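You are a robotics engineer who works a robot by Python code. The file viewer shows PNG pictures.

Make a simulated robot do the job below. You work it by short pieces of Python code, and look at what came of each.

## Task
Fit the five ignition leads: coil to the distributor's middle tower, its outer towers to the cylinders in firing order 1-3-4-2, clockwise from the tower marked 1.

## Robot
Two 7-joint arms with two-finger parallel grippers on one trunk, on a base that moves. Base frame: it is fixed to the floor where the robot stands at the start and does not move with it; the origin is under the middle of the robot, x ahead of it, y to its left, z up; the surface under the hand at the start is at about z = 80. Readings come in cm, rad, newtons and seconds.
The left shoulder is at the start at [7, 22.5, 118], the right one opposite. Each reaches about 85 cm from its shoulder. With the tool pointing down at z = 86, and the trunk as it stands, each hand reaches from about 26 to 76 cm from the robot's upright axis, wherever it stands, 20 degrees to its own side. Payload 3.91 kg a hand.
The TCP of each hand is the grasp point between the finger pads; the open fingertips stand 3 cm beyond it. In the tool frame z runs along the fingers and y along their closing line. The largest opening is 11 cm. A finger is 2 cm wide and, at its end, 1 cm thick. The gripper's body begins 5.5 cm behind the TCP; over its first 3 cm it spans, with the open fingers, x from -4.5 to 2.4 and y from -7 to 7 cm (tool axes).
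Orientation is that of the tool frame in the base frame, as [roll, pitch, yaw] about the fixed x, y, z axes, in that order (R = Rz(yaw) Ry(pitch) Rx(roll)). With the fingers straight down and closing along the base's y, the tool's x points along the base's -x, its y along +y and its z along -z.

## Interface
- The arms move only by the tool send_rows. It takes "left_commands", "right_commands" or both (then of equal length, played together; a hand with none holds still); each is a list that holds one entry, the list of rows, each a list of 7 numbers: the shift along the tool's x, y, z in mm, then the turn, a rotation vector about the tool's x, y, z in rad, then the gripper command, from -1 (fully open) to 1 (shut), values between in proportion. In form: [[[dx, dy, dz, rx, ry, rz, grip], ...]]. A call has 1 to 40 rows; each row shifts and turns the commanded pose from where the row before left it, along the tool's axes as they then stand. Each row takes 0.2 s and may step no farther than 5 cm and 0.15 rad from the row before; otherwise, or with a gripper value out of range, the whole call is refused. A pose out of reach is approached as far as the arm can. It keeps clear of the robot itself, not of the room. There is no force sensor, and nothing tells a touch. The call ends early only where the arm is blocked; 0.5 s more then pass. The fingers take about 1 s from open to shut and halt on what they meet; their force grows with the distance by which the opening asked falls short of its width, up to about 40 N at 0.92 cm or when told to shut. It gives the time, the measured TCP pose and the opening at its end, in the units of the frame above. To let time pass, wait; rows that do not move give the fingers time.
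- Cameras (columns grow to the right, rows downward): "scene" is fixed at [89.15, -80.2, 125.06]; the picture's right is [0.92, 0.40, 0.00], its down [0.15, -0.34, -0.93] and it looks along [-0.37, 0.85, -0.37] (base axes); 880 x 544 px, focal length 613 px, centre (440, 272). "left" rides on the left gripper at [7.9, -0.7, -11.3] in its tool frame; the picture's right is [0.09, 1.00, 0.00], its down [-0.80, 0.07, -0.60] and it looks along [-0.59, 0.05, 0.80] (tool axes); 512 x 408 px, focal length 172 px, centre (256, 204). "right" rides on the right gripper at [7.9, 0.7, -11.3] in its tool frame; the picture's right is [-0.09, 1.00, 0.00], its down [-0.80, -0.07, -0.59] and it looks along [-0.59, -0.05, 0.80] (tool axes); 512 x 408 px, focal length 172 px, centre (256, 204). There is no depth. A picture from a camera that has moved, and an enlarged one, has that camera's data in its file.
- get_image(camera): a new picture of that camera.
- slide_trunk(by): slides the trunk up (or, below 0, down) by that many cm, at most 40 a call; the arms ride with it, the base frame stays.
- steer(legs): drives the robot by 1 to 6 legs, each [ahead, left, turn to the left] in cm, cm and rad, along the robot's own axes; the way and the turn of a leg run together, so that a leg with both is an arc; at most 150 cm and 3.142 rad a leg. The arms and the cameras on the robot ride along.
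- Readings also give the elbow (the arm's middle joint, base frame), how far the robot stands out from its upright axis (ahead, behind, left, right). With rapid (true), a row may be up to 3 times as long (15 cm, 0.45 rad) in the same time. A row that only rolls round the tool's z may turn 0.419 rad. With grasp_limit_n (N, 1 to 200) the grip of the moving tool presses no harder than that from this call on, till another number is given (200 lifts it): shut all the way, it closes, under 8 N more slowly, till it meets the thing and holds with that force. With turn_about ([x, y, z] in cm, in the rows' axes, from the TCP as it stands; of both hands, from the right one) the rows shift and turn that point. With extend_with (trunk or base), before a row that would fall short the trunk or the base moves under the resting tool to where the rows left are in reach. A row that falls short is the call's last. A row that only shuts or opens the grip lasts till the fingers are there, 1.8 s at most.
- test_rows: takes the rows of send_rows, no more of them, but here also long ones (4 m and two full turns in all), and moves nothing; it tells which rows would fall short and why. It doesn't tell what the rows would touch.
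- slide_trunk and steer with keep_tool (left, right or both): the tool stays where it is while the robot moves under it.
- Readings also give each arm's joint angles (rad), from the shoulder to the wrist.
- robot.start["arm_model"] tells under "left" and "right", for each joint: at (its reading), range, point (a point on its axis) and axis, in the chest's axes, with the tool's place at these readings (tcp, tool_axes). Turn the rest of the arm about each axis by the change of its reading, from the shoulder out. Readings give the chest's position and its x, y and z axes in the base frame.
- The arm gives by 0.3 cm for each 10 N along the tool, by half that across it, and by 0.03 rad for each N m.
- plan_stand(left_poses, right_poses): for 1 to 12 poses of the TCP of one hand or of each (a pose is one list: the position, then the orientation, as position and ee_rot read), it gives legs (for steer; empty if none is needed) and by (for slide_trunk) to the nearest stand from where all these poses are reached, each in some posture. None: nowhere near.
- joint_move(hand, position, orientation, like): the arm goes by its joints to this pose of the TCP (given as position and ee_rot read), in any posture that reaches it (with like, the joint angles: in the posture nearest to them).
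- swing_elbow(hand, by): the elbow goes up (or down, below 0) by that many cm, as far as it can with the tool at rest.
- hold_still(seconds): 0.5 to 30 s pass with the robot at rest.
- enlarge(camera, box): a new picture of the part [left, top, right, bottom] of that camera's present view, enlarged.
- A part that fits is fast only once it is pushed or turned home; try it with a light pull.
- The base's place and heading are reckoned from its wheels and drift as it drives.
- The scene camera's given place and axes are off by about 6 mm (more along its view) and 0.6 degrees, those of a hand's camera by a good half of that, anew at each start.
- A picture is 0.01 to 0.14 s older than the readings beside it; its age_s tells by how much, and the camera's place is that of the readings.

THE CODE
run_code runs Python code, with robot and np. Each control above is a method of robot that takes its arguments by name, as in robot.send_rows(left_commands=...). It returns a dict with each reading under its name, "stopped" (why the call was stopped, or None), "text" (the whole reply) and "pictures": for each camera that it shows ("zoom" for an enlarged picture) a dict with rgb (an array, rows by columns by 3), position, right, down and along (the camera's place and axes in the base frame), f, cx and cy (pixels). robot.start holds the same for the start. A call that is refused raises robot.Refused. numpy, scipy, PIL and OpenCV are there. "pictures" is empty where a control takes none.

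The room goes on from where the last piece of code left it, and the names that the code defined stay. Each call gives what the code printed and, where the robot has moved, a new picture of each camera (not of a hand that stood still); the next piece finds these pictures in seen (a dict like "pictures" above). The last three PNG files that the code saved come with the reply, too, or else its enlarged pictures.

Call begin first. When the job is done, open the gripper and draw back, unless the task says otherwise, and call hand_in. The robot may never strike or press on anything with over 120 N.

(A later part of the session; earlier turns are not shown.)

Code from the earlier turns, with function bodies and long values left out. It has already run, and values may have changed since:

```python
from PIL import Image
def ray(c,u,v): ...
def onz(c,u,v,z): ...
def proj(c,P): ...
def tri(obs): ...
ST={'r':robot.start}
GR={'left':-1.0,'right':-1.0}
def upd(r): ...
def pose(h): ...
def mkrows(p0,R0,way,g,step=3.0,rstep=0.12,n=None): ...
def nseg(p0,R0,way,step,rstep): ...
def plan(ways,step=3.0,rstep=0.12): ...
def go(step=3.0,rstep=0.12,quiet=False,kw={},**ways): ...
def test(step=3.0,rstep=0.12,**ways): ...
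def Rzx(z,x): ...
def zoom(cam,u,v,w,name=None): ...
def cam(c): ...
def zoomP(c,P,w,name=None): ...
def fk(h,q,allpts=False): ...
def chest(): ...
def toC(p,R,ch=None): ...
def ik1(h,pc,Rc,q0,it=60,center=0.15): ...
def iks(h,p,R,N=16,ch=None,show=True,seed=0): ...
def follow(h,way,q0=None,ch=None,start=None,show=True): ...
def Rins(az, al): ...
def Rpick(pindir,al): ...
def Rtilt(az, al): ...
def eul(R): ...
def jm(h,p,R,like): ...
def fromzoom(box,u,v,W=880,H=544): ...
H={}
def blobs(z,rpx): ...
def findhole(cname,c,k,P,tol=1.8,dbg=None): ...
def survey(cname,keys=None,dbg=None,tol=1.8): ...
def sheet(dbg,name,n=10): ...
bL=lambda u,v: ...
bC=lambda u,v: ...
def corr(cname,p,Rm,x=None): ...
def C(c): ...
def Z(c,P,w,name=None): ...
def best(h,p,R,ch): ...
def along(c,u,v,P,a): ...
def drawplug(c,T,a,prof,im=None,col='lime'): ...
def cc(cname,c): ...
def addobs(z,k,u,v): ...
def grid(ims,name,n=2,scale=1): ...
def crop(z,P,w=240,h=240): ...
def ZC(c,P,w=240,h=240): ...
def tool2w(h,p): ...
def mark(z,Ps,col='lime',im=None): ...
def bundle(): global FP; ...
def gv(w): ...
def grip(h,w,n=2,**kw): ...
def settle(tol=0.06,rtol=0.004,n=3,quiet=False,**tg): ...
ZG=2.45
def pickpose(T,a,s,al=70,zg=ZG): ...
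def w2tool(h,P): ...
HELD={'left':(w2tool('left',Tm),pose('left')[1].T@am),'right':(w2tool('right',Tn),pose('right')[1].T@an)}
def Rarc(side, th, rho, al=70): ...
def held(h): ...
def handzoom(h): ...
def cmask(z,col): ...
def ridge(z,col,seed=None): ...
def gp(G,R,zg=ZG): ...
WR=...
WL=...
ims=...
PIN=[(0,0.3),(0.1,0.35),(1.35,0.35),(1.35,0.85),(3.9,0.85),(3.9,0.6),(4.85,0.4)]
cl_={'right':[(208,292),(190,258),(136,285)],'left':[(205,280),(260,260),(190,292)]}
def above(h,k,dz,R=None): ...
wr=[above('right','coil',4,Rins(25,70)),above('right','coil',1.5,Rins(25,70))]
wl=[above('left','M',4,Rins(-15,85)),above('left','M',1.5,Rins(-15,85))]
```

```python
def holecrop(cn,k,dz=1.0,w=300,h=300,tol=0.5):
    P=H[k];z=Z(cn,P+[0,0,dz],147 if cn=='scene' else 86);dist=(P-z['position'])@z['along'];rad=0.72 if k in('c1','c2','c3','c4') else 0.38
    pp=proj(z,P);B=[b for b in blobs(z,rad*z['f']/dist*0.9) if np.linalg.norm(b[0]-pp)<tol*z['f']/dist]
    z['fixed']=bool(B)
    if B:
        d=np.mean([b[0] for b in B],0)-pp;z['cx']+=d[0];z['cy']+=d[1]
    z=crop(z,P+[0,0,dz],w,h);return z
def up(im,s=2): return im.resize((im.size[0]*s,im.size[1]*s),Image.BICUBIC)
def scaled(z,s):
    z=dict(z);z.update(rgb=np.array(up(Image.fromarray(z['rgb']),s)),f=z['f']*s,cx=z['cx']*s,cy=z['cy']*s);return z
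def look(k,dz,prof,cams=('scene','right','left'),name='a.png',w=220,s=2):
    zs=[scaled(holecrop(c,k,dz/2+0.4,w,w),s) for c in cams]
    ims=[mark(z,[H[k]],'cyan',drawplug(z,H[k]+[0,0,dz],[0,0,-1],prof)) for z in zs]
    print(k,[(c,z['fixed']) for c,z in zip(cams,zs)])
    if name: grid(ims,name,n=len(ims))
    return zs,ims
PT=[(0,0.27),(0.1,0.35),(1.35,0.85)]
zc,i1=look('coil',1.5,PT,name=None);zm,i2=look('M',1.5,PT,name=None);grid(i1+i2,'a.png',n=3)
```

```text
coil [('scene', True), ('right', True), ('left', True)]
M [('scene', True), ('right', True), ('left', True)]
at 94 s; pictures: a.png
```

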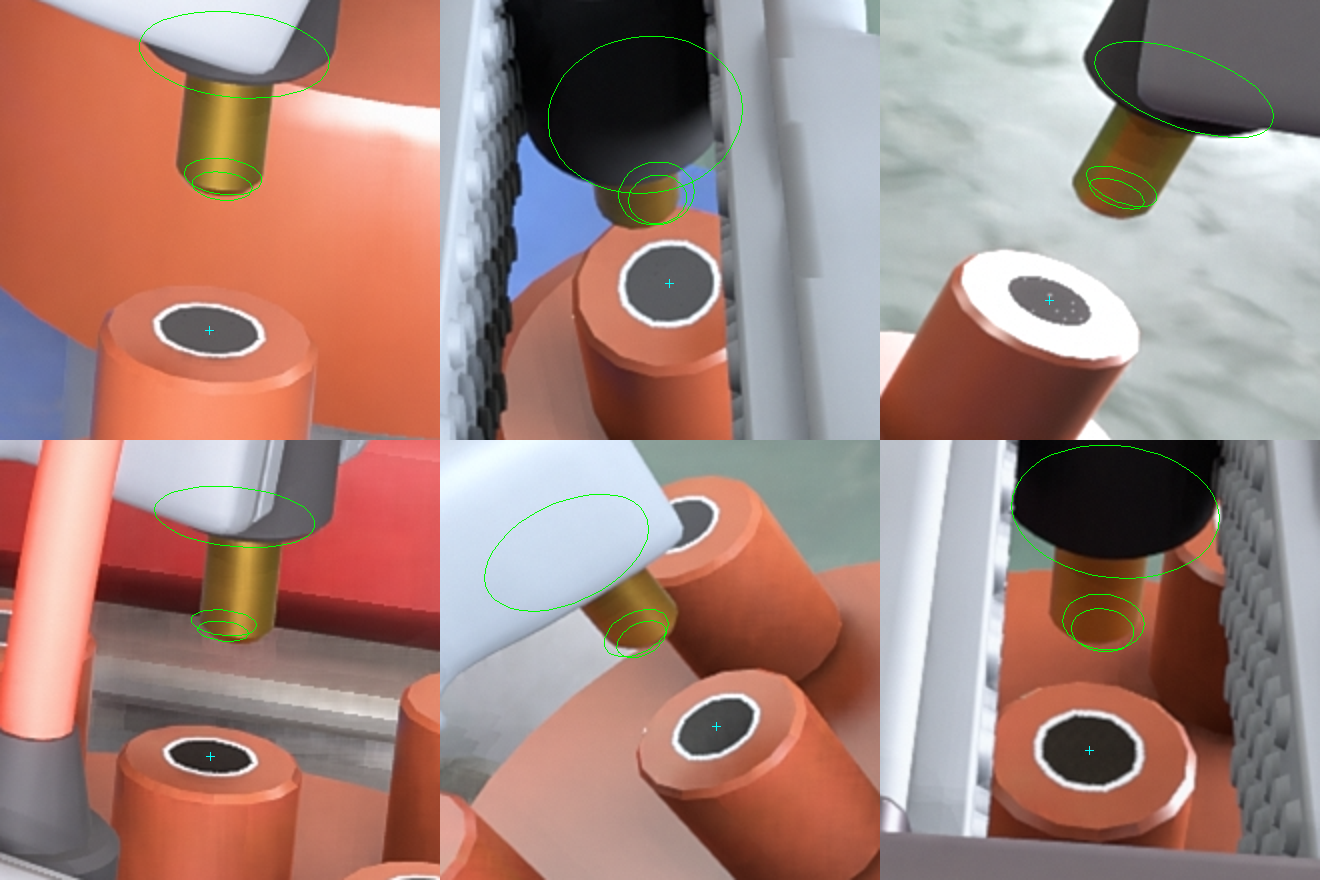

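```python
def off(k,zs,cl):
    X,e=tri([(z,*uv) for z,uv in zip(zs,cl) if uv]);print(k,'tip - hole',X-H[k],e);return X-H[k]
def rel(n=None,step=0.5,kw={},rot={},**d):
    n=n or max(1,int(np.ceil(max(np.linalg.norm(v) for v in d.values())/step)))
    rows={h+'_commands':[mkrows(*pose(h),[(pose(h)[0]+np.array(v,float),rot.get(h,np.eye(3))@pose(h)[1])],GR[h],n=[n])] for h,v in d.items()}
    b={h:pose(h)[0] for h in d};r=upd(robot.send_rows(**rows,**kw))
    for h in d: print(h,'moved',pose(h)[0]-b[h],'to',pose(h)[0],'open',r[h+'_opening'],r['stopped'] or '')
    return r
oc=off('coil',zc,[(218,180),(196,202),(230,200)]);om=off('M',zm,[(237,191),(206,187),(215,182)])
rel(right=np.array([0,0,0.4])-oc,left=np.array([0,0,0.4])-om)
PT=[(0,0.29),(0.1,0.38),(1.35,0.85)]
zc,i1=look('coil',0.4,PT,name=None);zm,i2=look('M',0.4,PT,name=None);grid(i1+i2,'a.png',n=3)
```

```text
coil tip - hole [-0.08  0.17  1.48] [0.02, 0.02, 0.02]
M tip - hole [0.14 0.05 1.51] [0.01, 0.02, 0.03]
right moved [ 0.06  0.04 -1.22] to [ 76.54 -22.09  96.36] open 1.53 
left moved [-0.1  -0.03 -1.06] to [75.99 -6.09 95.7 ] open 1.51 
coil [('scene', True), ('right', False), ('left', True)]
M [('scene', True), ('right', True), ('left', True)]
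at 96 s; pictures: scene, right, left, a.png
```

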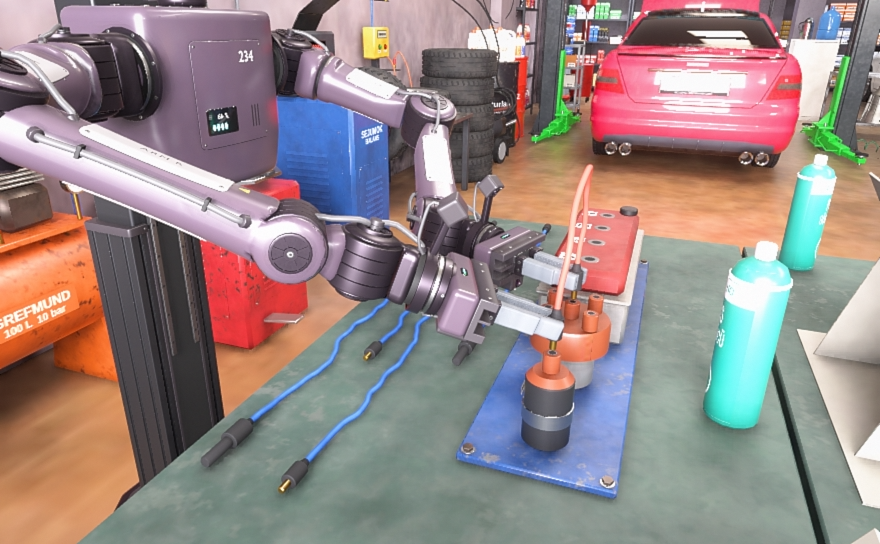

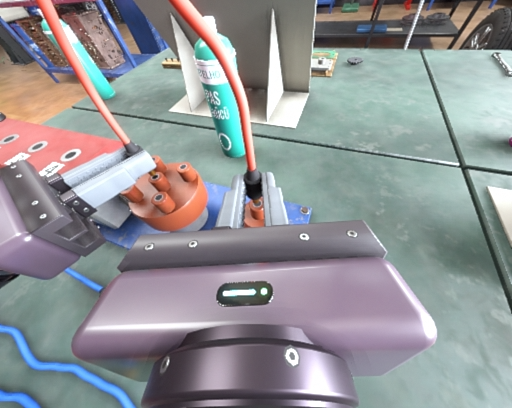

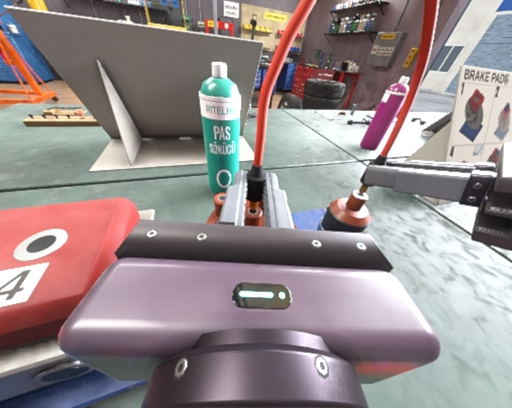

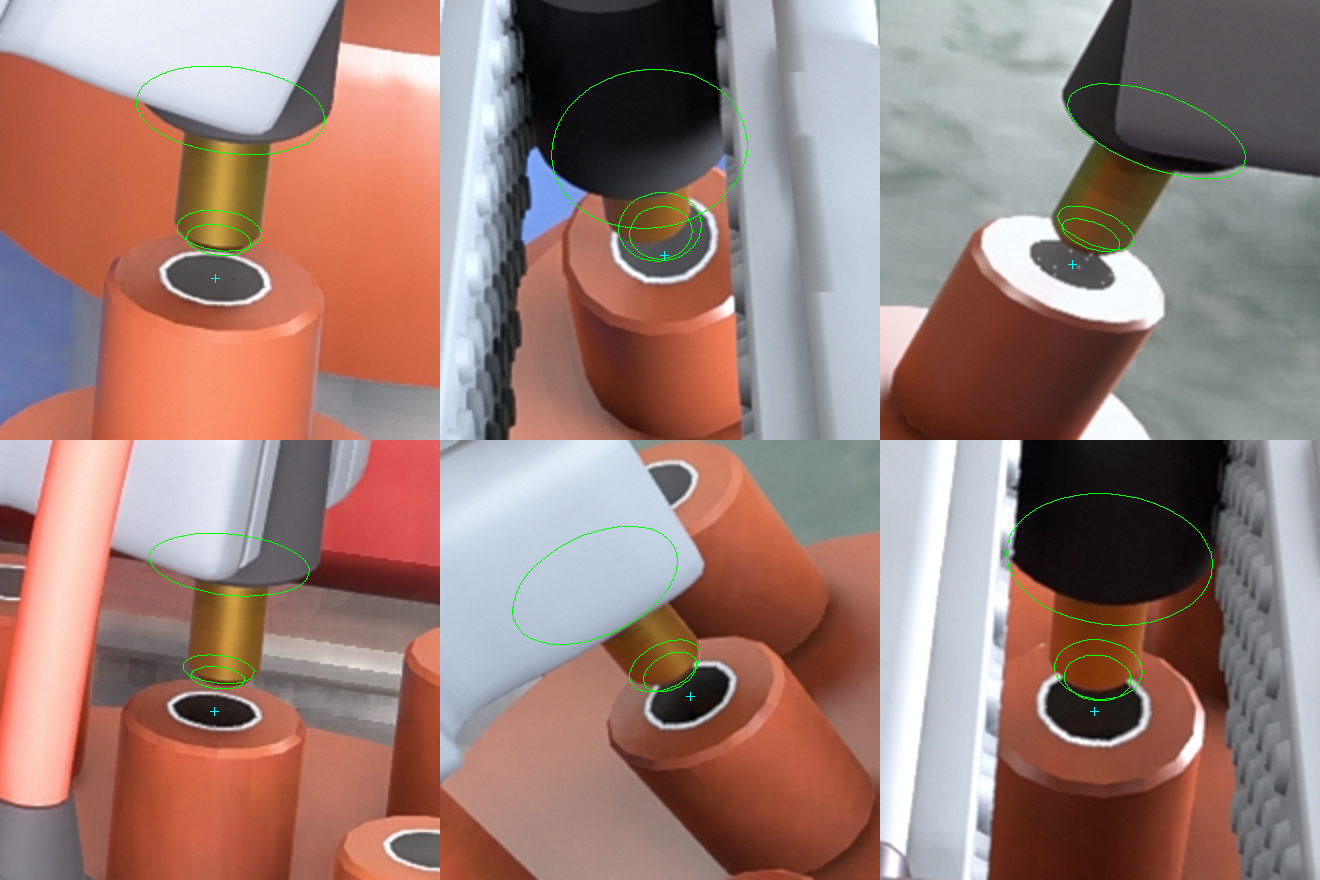

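```python
oc=off('coil',zc,[(220,236),(207,229),(212,238)]);om=off('M',zm,[(225,236),(223,228),(216,228)])
rel(right=np.array([0,0,0.2])-oc,left=np.array([0,0,0.2])-om,n=2)
PT=[(0,0.29),(0.1,0.38),(1.45,0.85)]
zc,i1=look('coil',0.2,PT,name=None);zm,i2=look('M',0.2,PT,name=None);grid(i1+i2,'a.png',n=3)
```

```text
coil tip - hole [-0.03  0.09  0.42] [0.04, 0.04, 0.05]
M tip - hole [0.04 0.03 0.45] [0.05, 0.06, 0.03]
right moved [ 0.1  -0.22 -0.11] to [ 76.64 -22.31  96.25] open 1.53 
left moved [ 0.02 -0.19 -0.16] to [76.01 -6.28 95.54] open 1.51 
coil [('scene', False), ('right', False), ('left', True)]
M [('scene', False), ('right', False), ('left', False)]
at 97 s; pictures: scene, a.png
```

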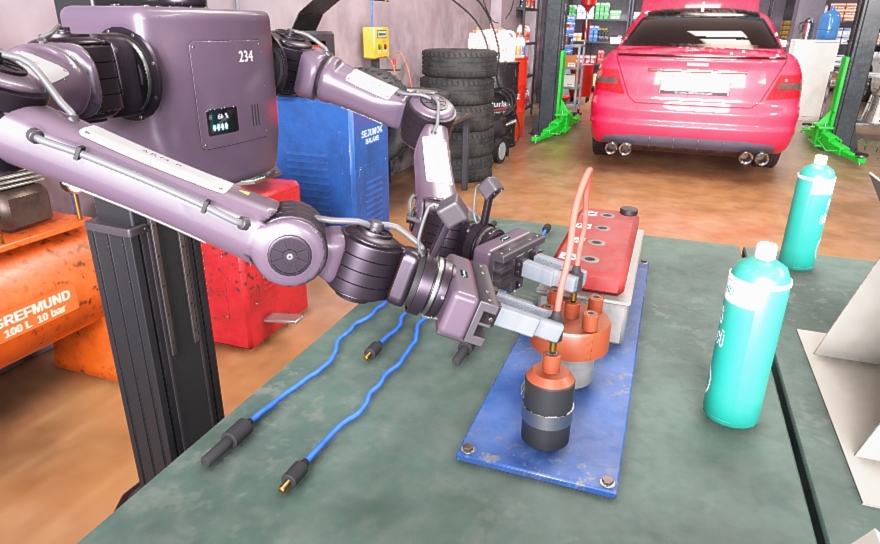

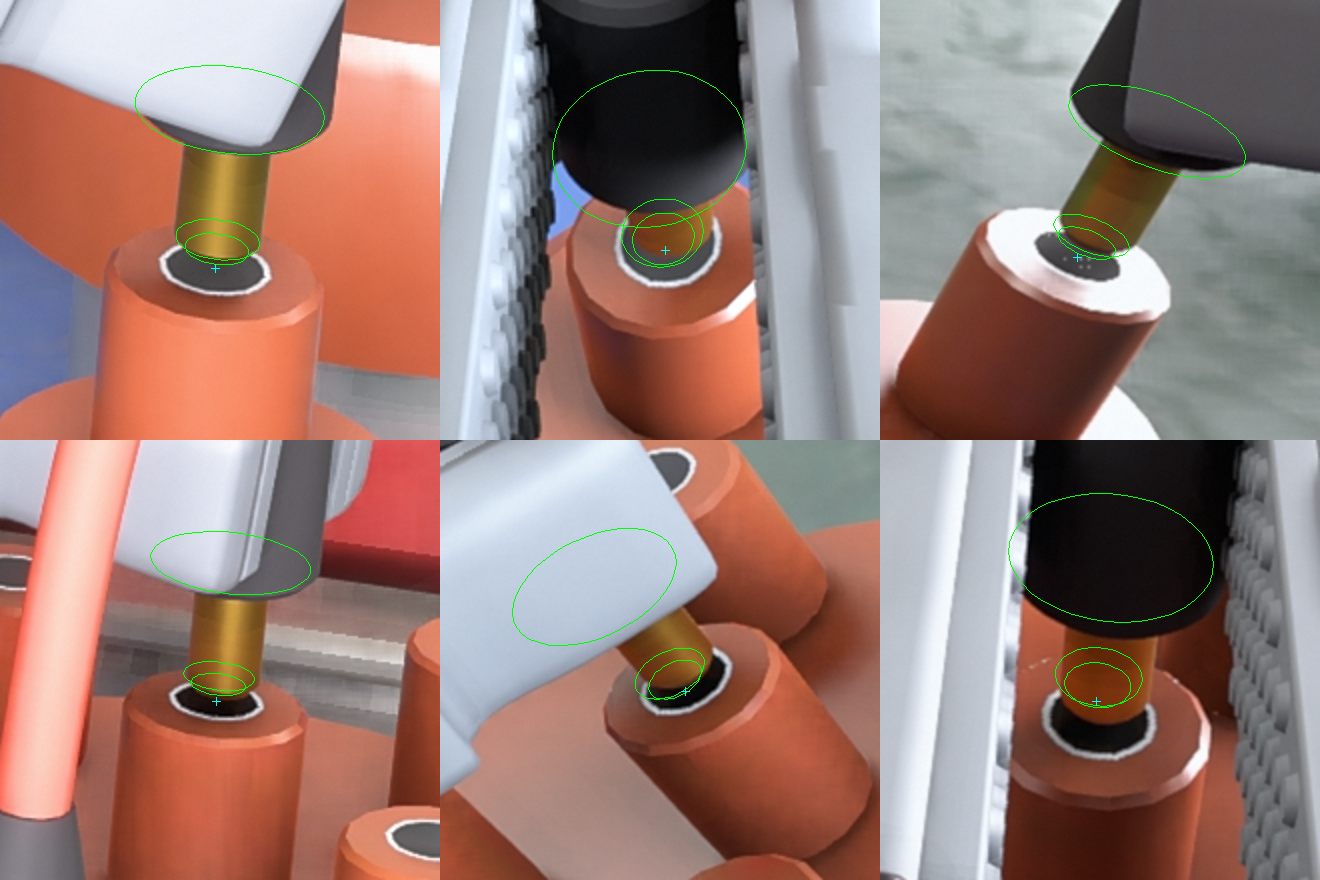

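```python
rel(right=[-0.02,0,-0.9],left=[-0.06,0.04,0],n=5)
zc,i1=look('coil',-0.7,PT,name=None);zm,i2=look('M',0.2,PT,name=None);grid(i1+i2,'a.png',n=3)
```

```text
right moved [ 0.03  0.01 -0.58] to [ 76.67 -22.3   95.67] open 1.53 
left moved [-0.15  0.12 -0.15] to [75.86 -6.16 95.39] open 1.51 
coil [('scene', False), ('right', False), ('left', False)]
M [('scene', False), ('right', False), ('left', False)]
at 98 s; pictures: scene, right, a.png
```

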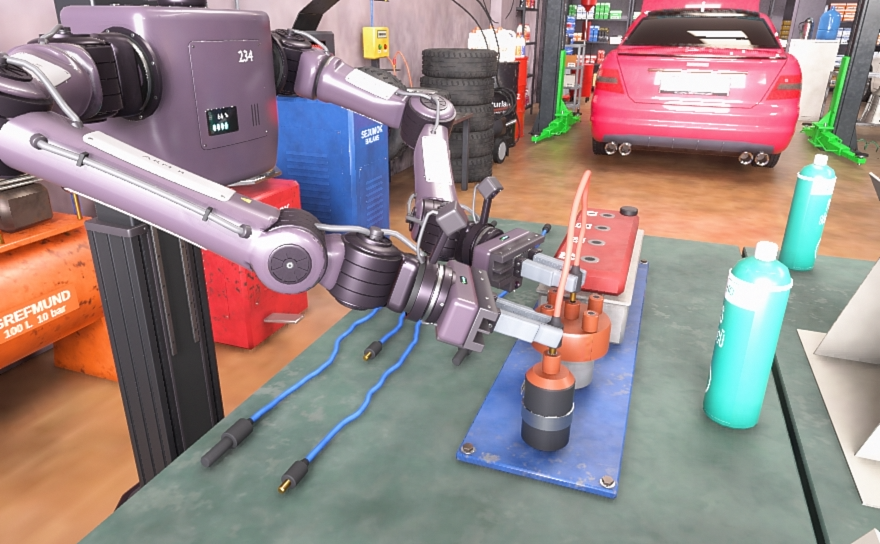

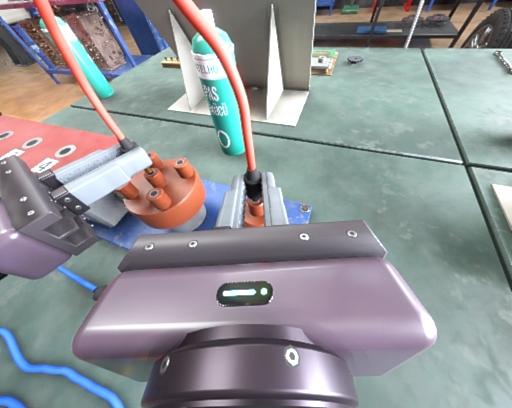

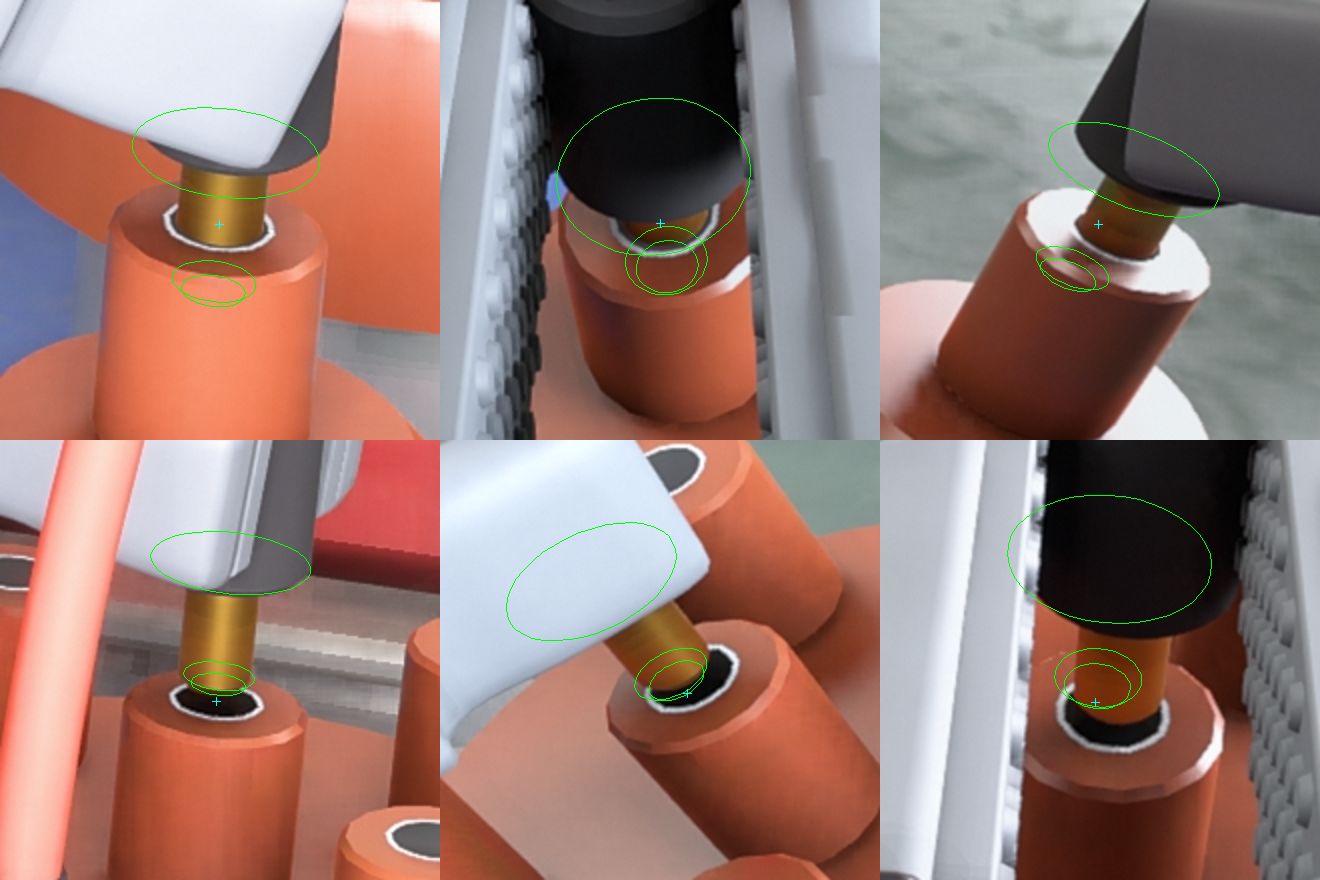

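```python
def pitch(h): R=pose(h)[1];return np.degrees(np.arccos(-R[2,2]))
print(pitch('right'))
rel(right=[0,0,-0.6],n=4);print(pitch('right'))
zc,i1=look('coil',-1.45,PT,name=None,w=280,s=1);grid(i1+[handzoom('right')],'a.png',n=4)
```

```text
70.3021377936583
right moved [-0.2   0.14 -0.5 ] to [ 76.47 -22.16  95.17] open 1.53 
70.47402308928002
coil [('scene', False), ('right', False), ('left', False)]
at 99 s; pictures: scene, right
```

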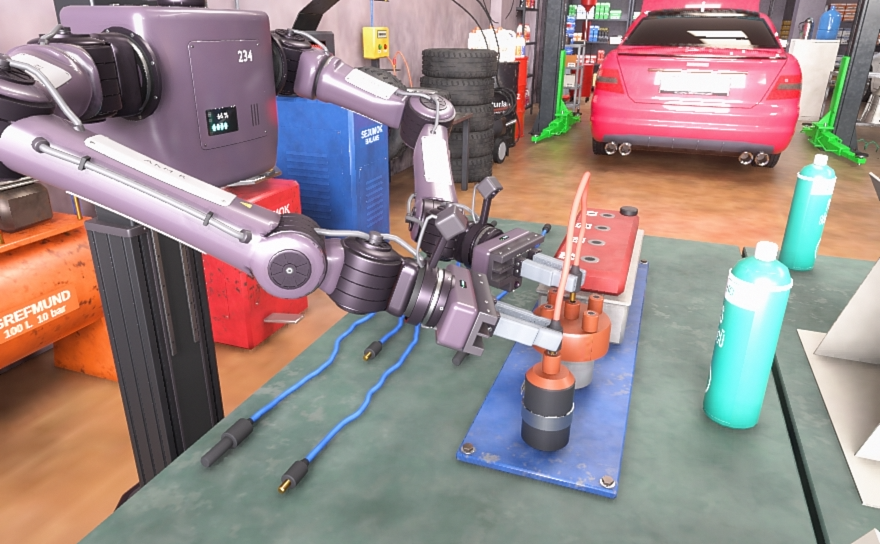

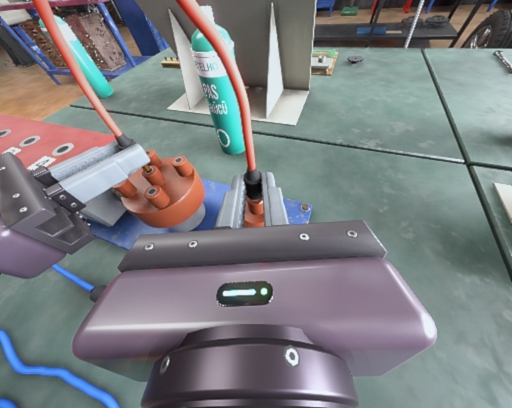

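```python
def seatview(k,h,cams=('scene','left'),name='a.png',w=220,dz=0.8):
    ims=[mark(z,[H[k]],'cyan') for z in [scaled(ZC(c,H[k]+[0,0,dz],w,w),2) for c in cams]]+[handzoom(h)]
    grid(ims,name,n=3)
seatview('coil','right')
```

```text
at 99 s; pictures: a.png
```

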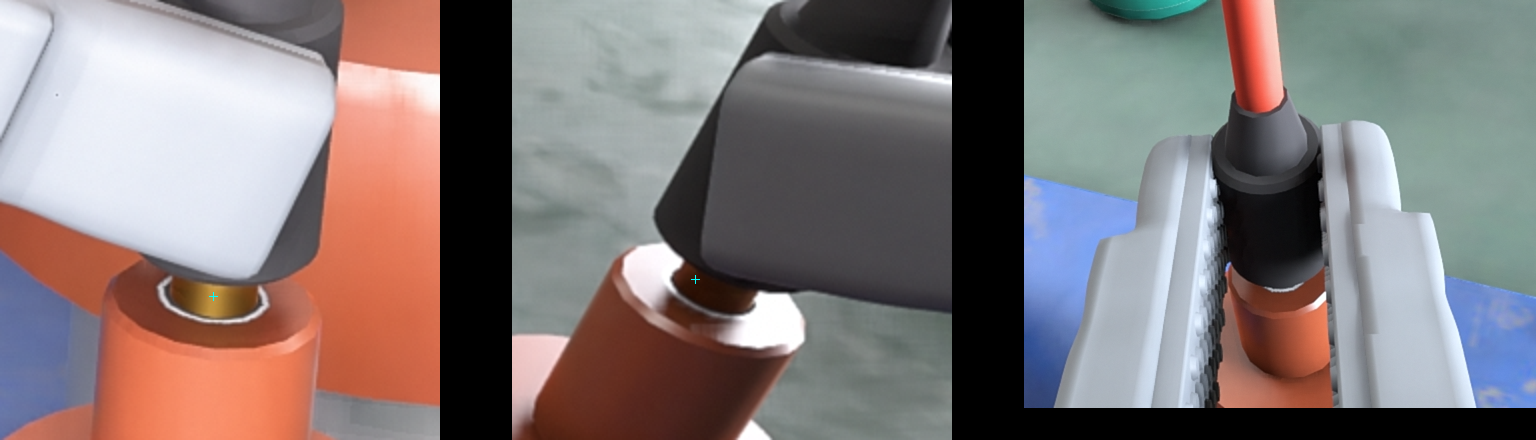

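```python
rel(right=[0,0,-0.6],n=4);print(pitch('right'))
seatview('coil','right')
```

```text
right moved [ 0.08 -0.13 -0.08] to [ 76.55 -22.29  95.09] open 1.53 
70.93230284639279
at 100 s; pictures: scene, a.png
```

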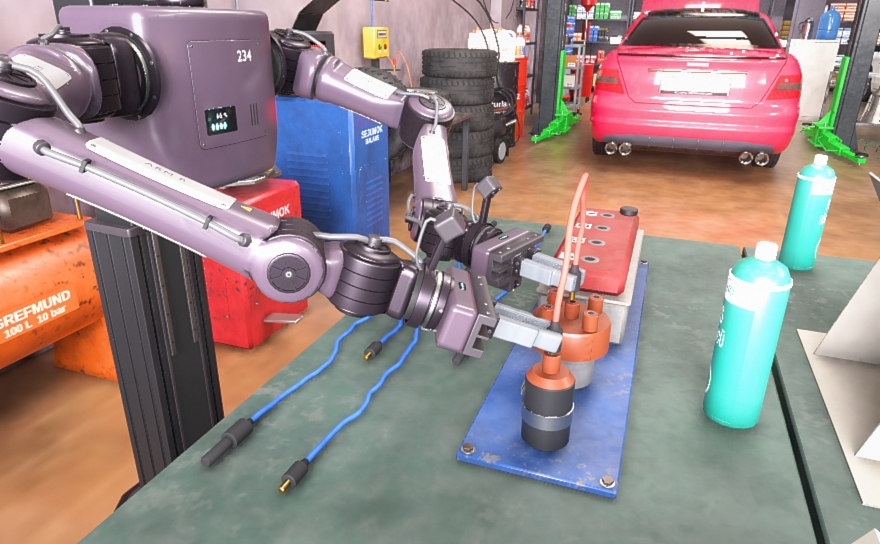

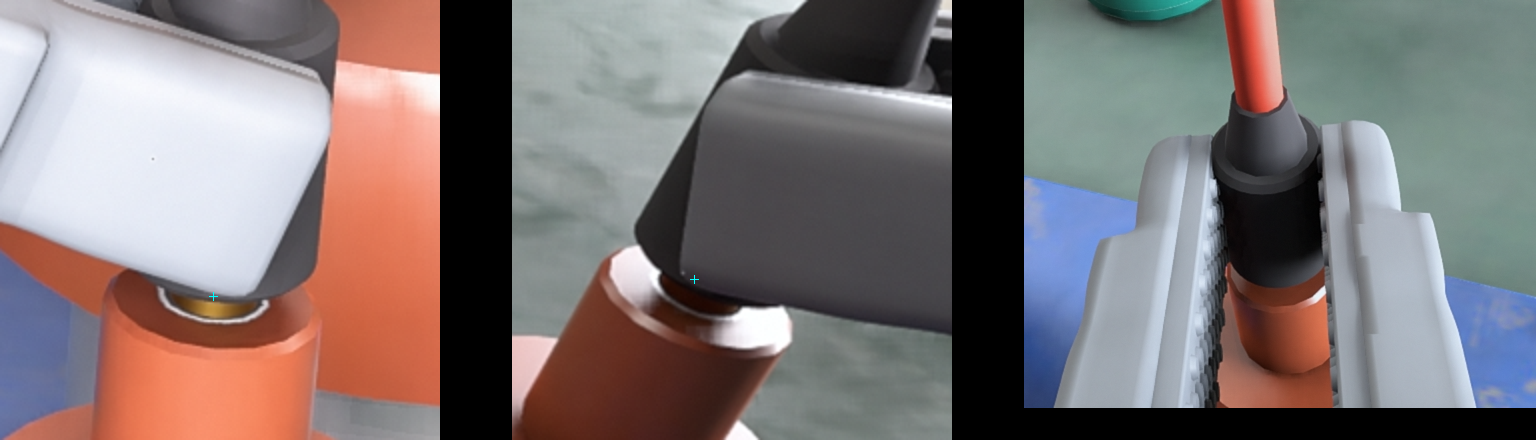

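```python
def gapimg(k,c='scene'): return scaled(ZC(c,H[k]+[0,0,0.8],220,220),2)
g0=gapimg('coil');print(ST['r']['text'])
rel(right=[0,0,0.3],n=3);print(pitch('right'));g1=gapimg('coil');print(ST['r']['text'])
rel(right=[0,0,0.3],n=3);print(pitch('right'));g2=gapimg('coil')
grid([g0,g1,g2],'a.png',n=3)
```

```text
time_s: 99.8
left_position: [75.78, -6.16, 95.53]
left_ee_rot: [-3.112, -1.488, -0.29]
left_opening: 1.51
left_joint angles: [1.236, 0.253, -1.845, 1.311, 0.545, -0.792, -1.812]
left_elbow: [41.11, 28.0, 108.22]
right_position: [76.55, -22.29, 95.09]
right_ee_rot: [-3.138, -1.238, 0.433]
right_opening: 1.53
right_joint angles: [1.564, 0.953, -2.065, 1.545, 0.162, -0.147, -1.511]
right_elbow: [32.13, -45.9, 117.32]
right joints allow a turn about the tool's z of: [6.283, -1.745]
trunk travel left (down, up): [-68.0, 26.0]
robot x, y, heading: [6.52, 0.06, -0.004]
stands out: [73.7, 26.5, 35.5, 53.6]
chest position: [6.78, -0.09, 118.68]
chest axes: [[1.0, -0.0013, -0.0021], [0.0013, 1.0, 0.0011], [0.0021, -0.0011, 1.0]]
right moved [0.02 0.01 0.  ] to [ 76.57 -22.28  95.09] open 1.53 
70.64576378050748
time_s: 100.5
left_position: [75.87, -6.15, 95.53]
left_ee_rot: [-3.117, -1.49, -0.285]
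left_opening: 1.51
left_joint angles: [1.236, 0.253, -1.845, 1.311, 0.543, -0.791, -1.812]
left_elbow: [41.11, 28.0, 108.22]
right_position: [76.57, -22.28, 95.09]
right_ee_rot: [-3.139, -1.233, 0.432]
right_opening: 1.53
right_joint angles: [1.569, 0.955, -2.065, 1.548, 0.154, -0.147, -1.51]
right_elbow: [32.52, -46.14, 117.51]
right joints allow a turn about the tool's z of: [6.283, -1.745]
trunk travel left (down, up): [-68.0, 26.0]
robot x, y, heading: [6.52, 0.06, -0.004]
stands out: [73.7, 26.5, 35.5, 53.6]
chest position: [6.81, -0.14, 118.46]
chest axes: [[1.0, -0.0011, -0.0027], [0.0011, 1.0, 0.0012], [0.0027, -0.0012, 1.0]]
right moved [0.02 0.   0.01] to [ 76.59 -22.28  95.1 ] open 1.53 
70.24507285840113
at 101 s; pictures: scene, a.png
```

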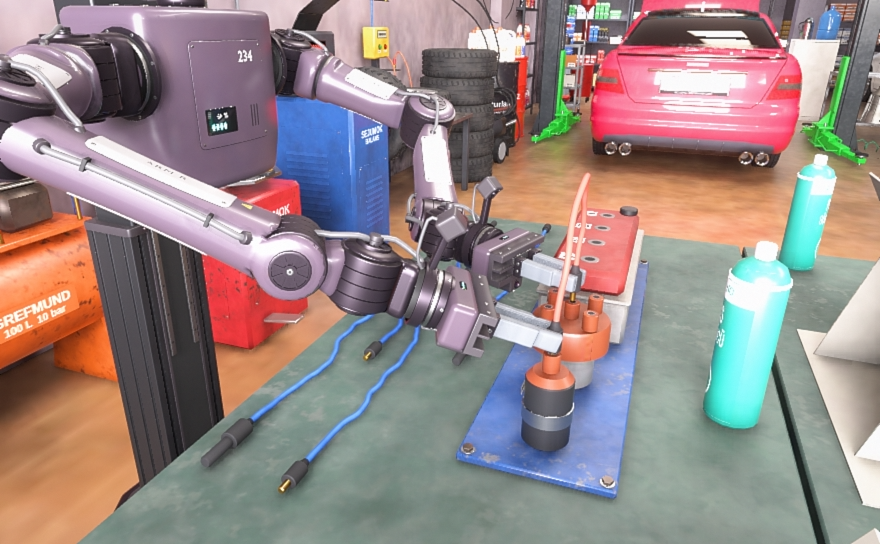

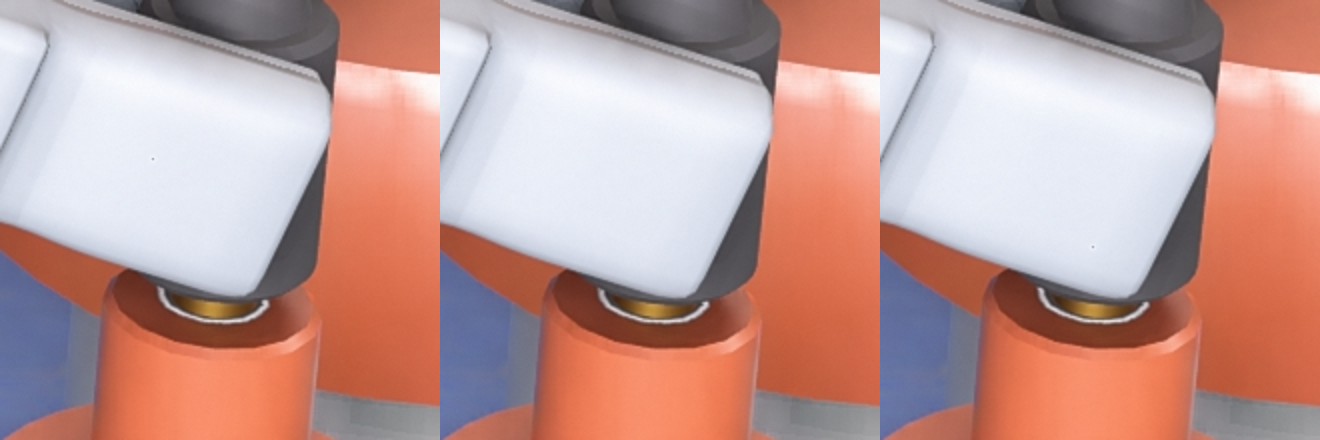

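```python
rel(right=[0,0,-0.9],n=5);print(pitch('right'));g1=gapimg('coil')
rel(right=[0,0,-0.3],n=3);print(pitch('right'));g2=gapimg('coil')
grid([g1,g2,handzoom('right')],'a.png',n=3)
```

```text
right moved [-0.02  0.1  -0.48] to [ 76.57 -22.18  94.62] open 1.53 
70.64582602212566
right moved [-0.02  0.   -0.01] to [ 76.55 -22.18  94.61] open 1.53 
71.10408724933565
at 103 s; pictures: scene, right, a.png
```

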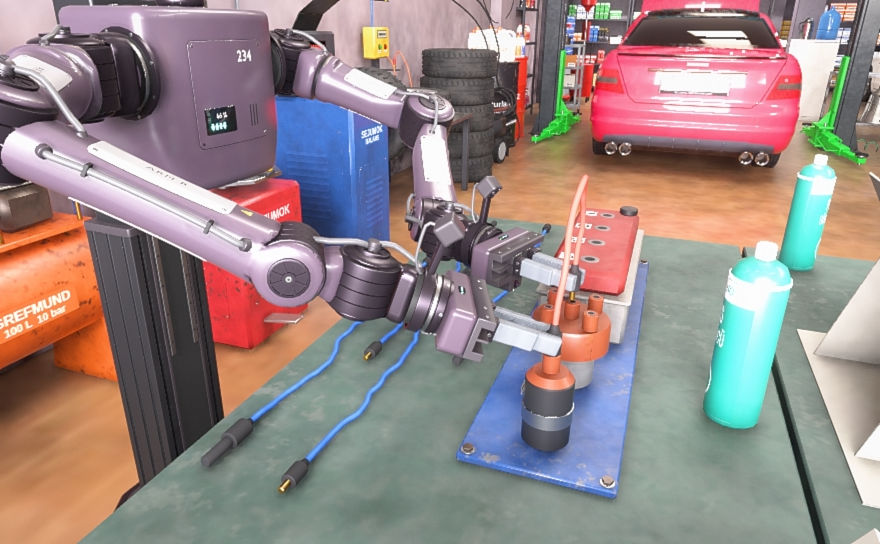

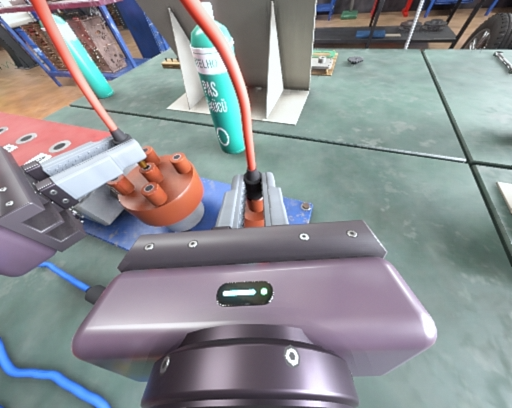

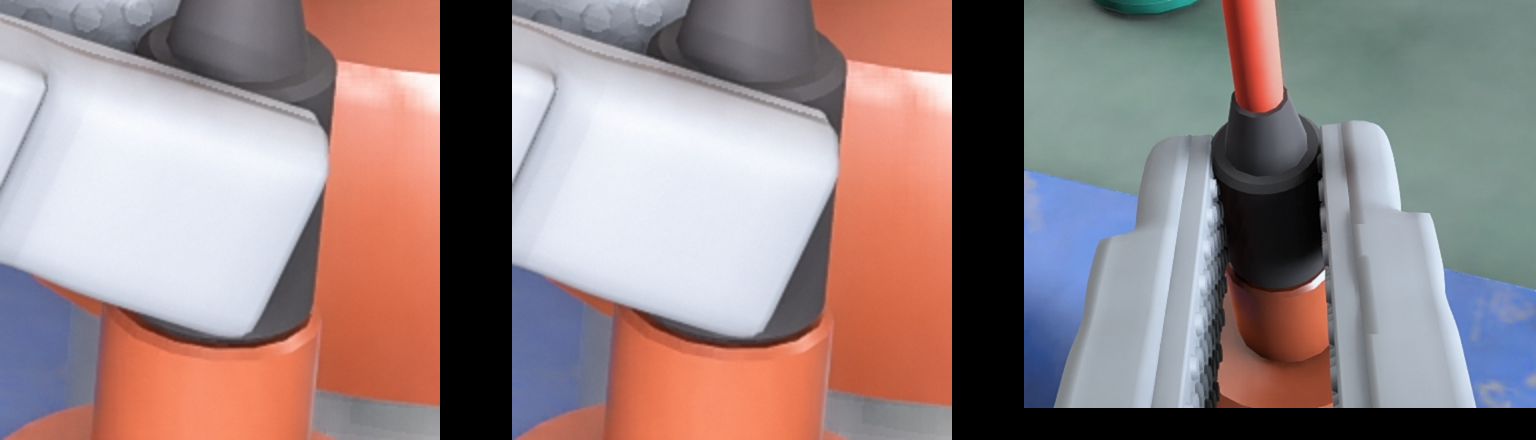

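```python
rel(right=[0,0,1.05],n=4);print(pitch('right'));g1=gapimg('coil')
rel(right=[0,0,0.35],n=3);print(pitch('right'));g2=gapimg('coil')
rel(right=[0,0,-0.5],n=3);print(pitch('right'));g3=gapimg('coil')
grid([g1,g2,g3],'b.png',n=3)
zm,i2=look('M',0.2,PT,name='a.png')
```

```text
right moved [0.04 0.02 0.04] to [ 76.59 -22.16  94.65] open 1.53 
70.35922083313824
right moved [-0.05 -0.09  0.02] to [ 76.54 -22.25  94.67] open 1.53 
69.72929460744606
right moved [-0.02 -0.01 -0.01] to [ 76.52 -22.26  94.66] open 1.53 
70.13079854796324
M [('scene', True), ('right', False), ('left', False)]
at 106 s; pictures: scene, b.png, a.png
```

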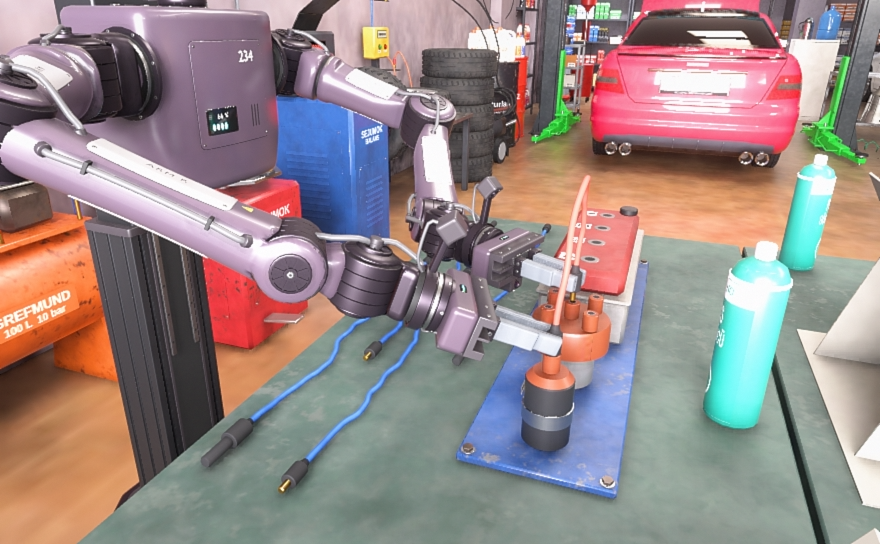

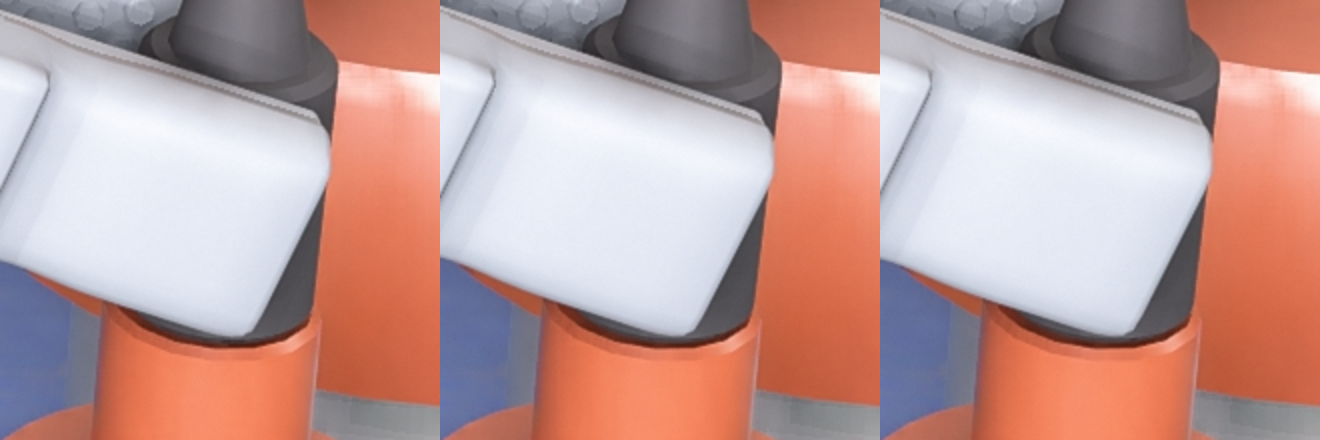

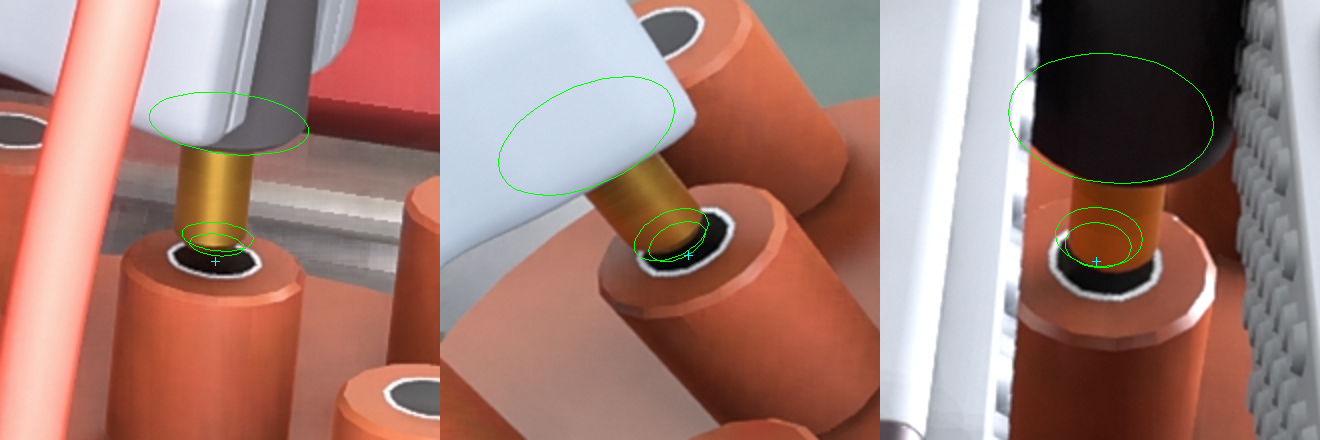

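```python
grip('right',3.5,n=2)
p,R=pose('right');go(right=[(p-R[:,2]*4,R)],step=1.5)
rel(left=[0.04,0.06,0.25],n=2)
zm,i2=look('M',0.45,PT,name='a.png')
grid([gapimg('coil')],'b.png',n=1)
```

```text
right opening 3.52 None
right at [ 73.16 -23.76  95.77] err [ 0.07  0.17 -0.2 ] rot err 0.001 open 3.52 q [1.585, 1.084, -2.07, 1.691, 0.141, -0.164, -1.573] elb [29.03, -48.35, 118.41]
left moved [-0.02  0.1   0.31] to [75.9  -6.12 95.79] open 1.51 
M [('scene', True), ('right', True), ('left', True)]
at 109 s; pictures: scene, right, a.png, b.png
```

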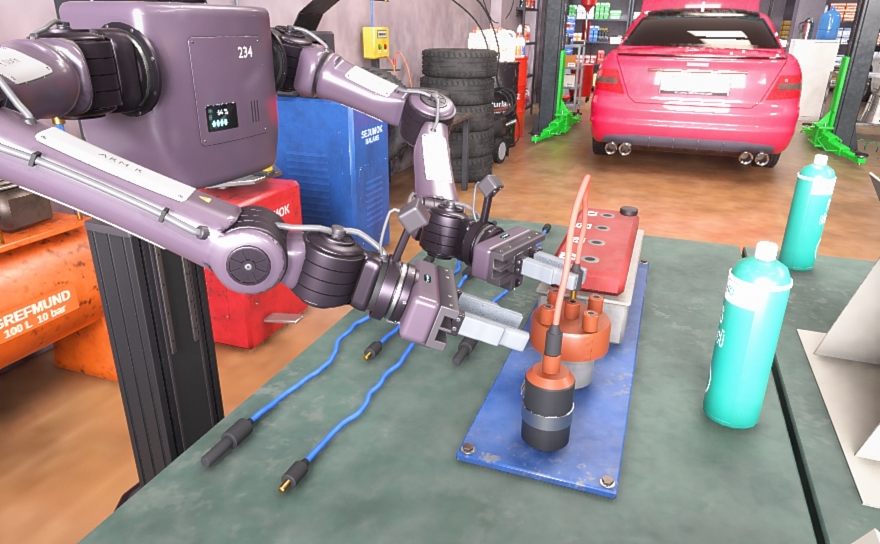

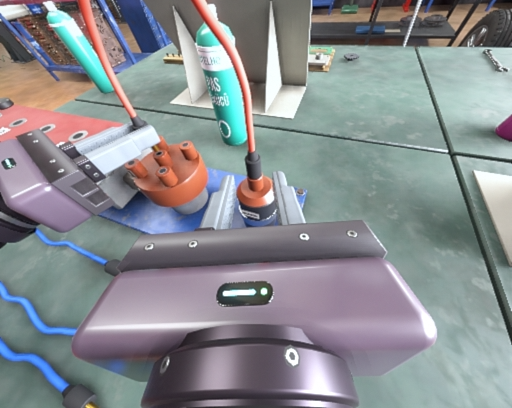

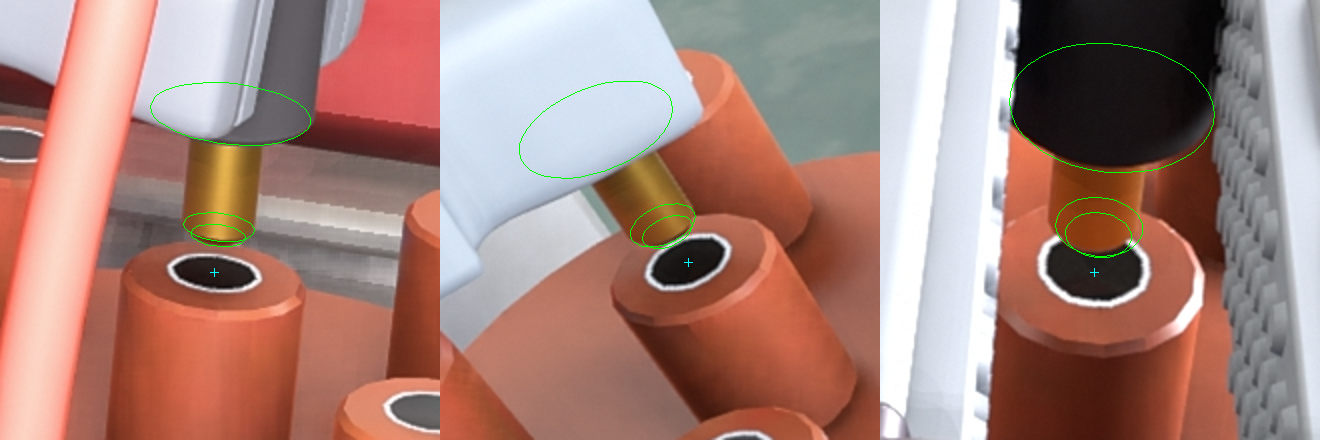

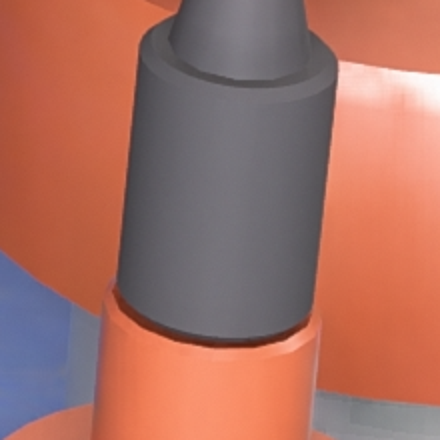

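```python
print(pitch('left'))
rel(left=[0,-0.02,-1.15],n=6);print(pitch('left'))
seatview('M','left',cams=('scene','right'))
```

```text
85.37200258605009
left moved [-0.01 -0.04 -0.91] to [75.89 -6.16 94.88] open 1.51 
85.65719113620244
at 110 s; pictures: scene, left, a.png
```

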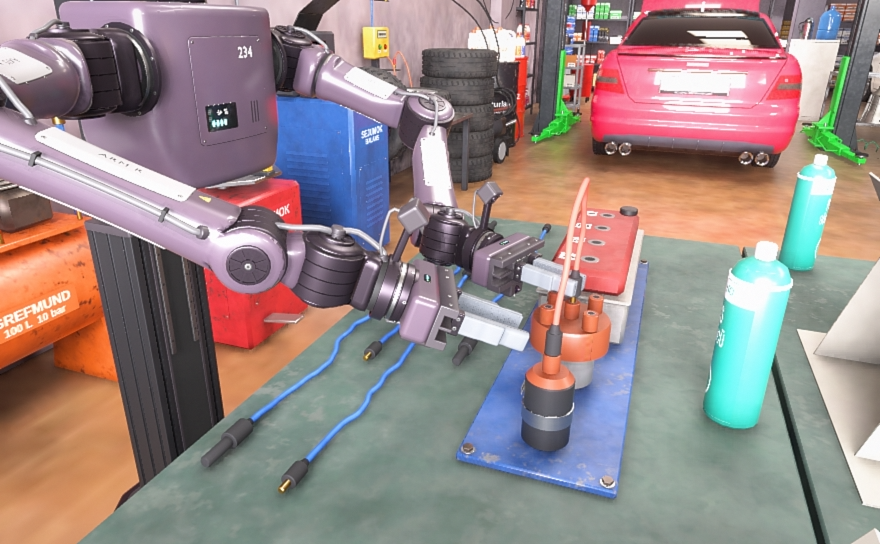

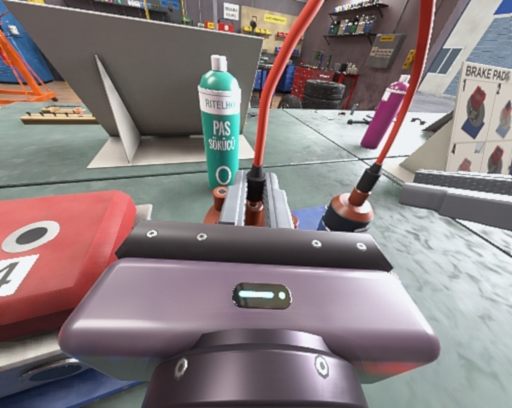

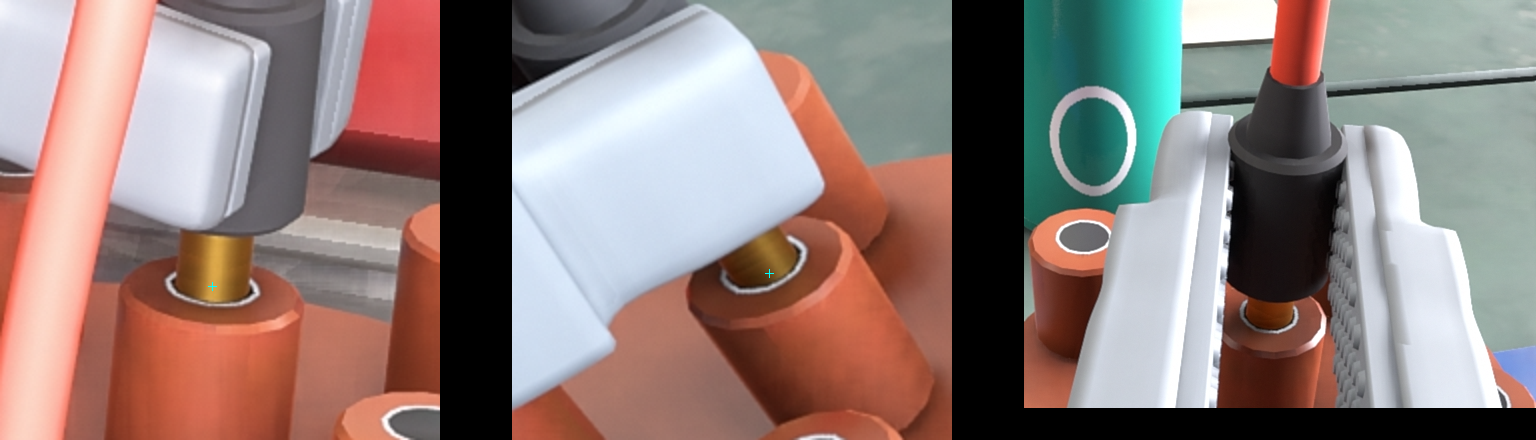

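```python
rel(left=[0,0,-1.65],n=10);print(pitch('left'))
seatview('M','left',cams=('scene','right'))
```

```text
left moved [ 0.09 -0.02 -1.02] to [75.98 -6.18 93.86] open 1.51 
85.8899372764549
at 112 s; pictures: scene, left, a.png
```

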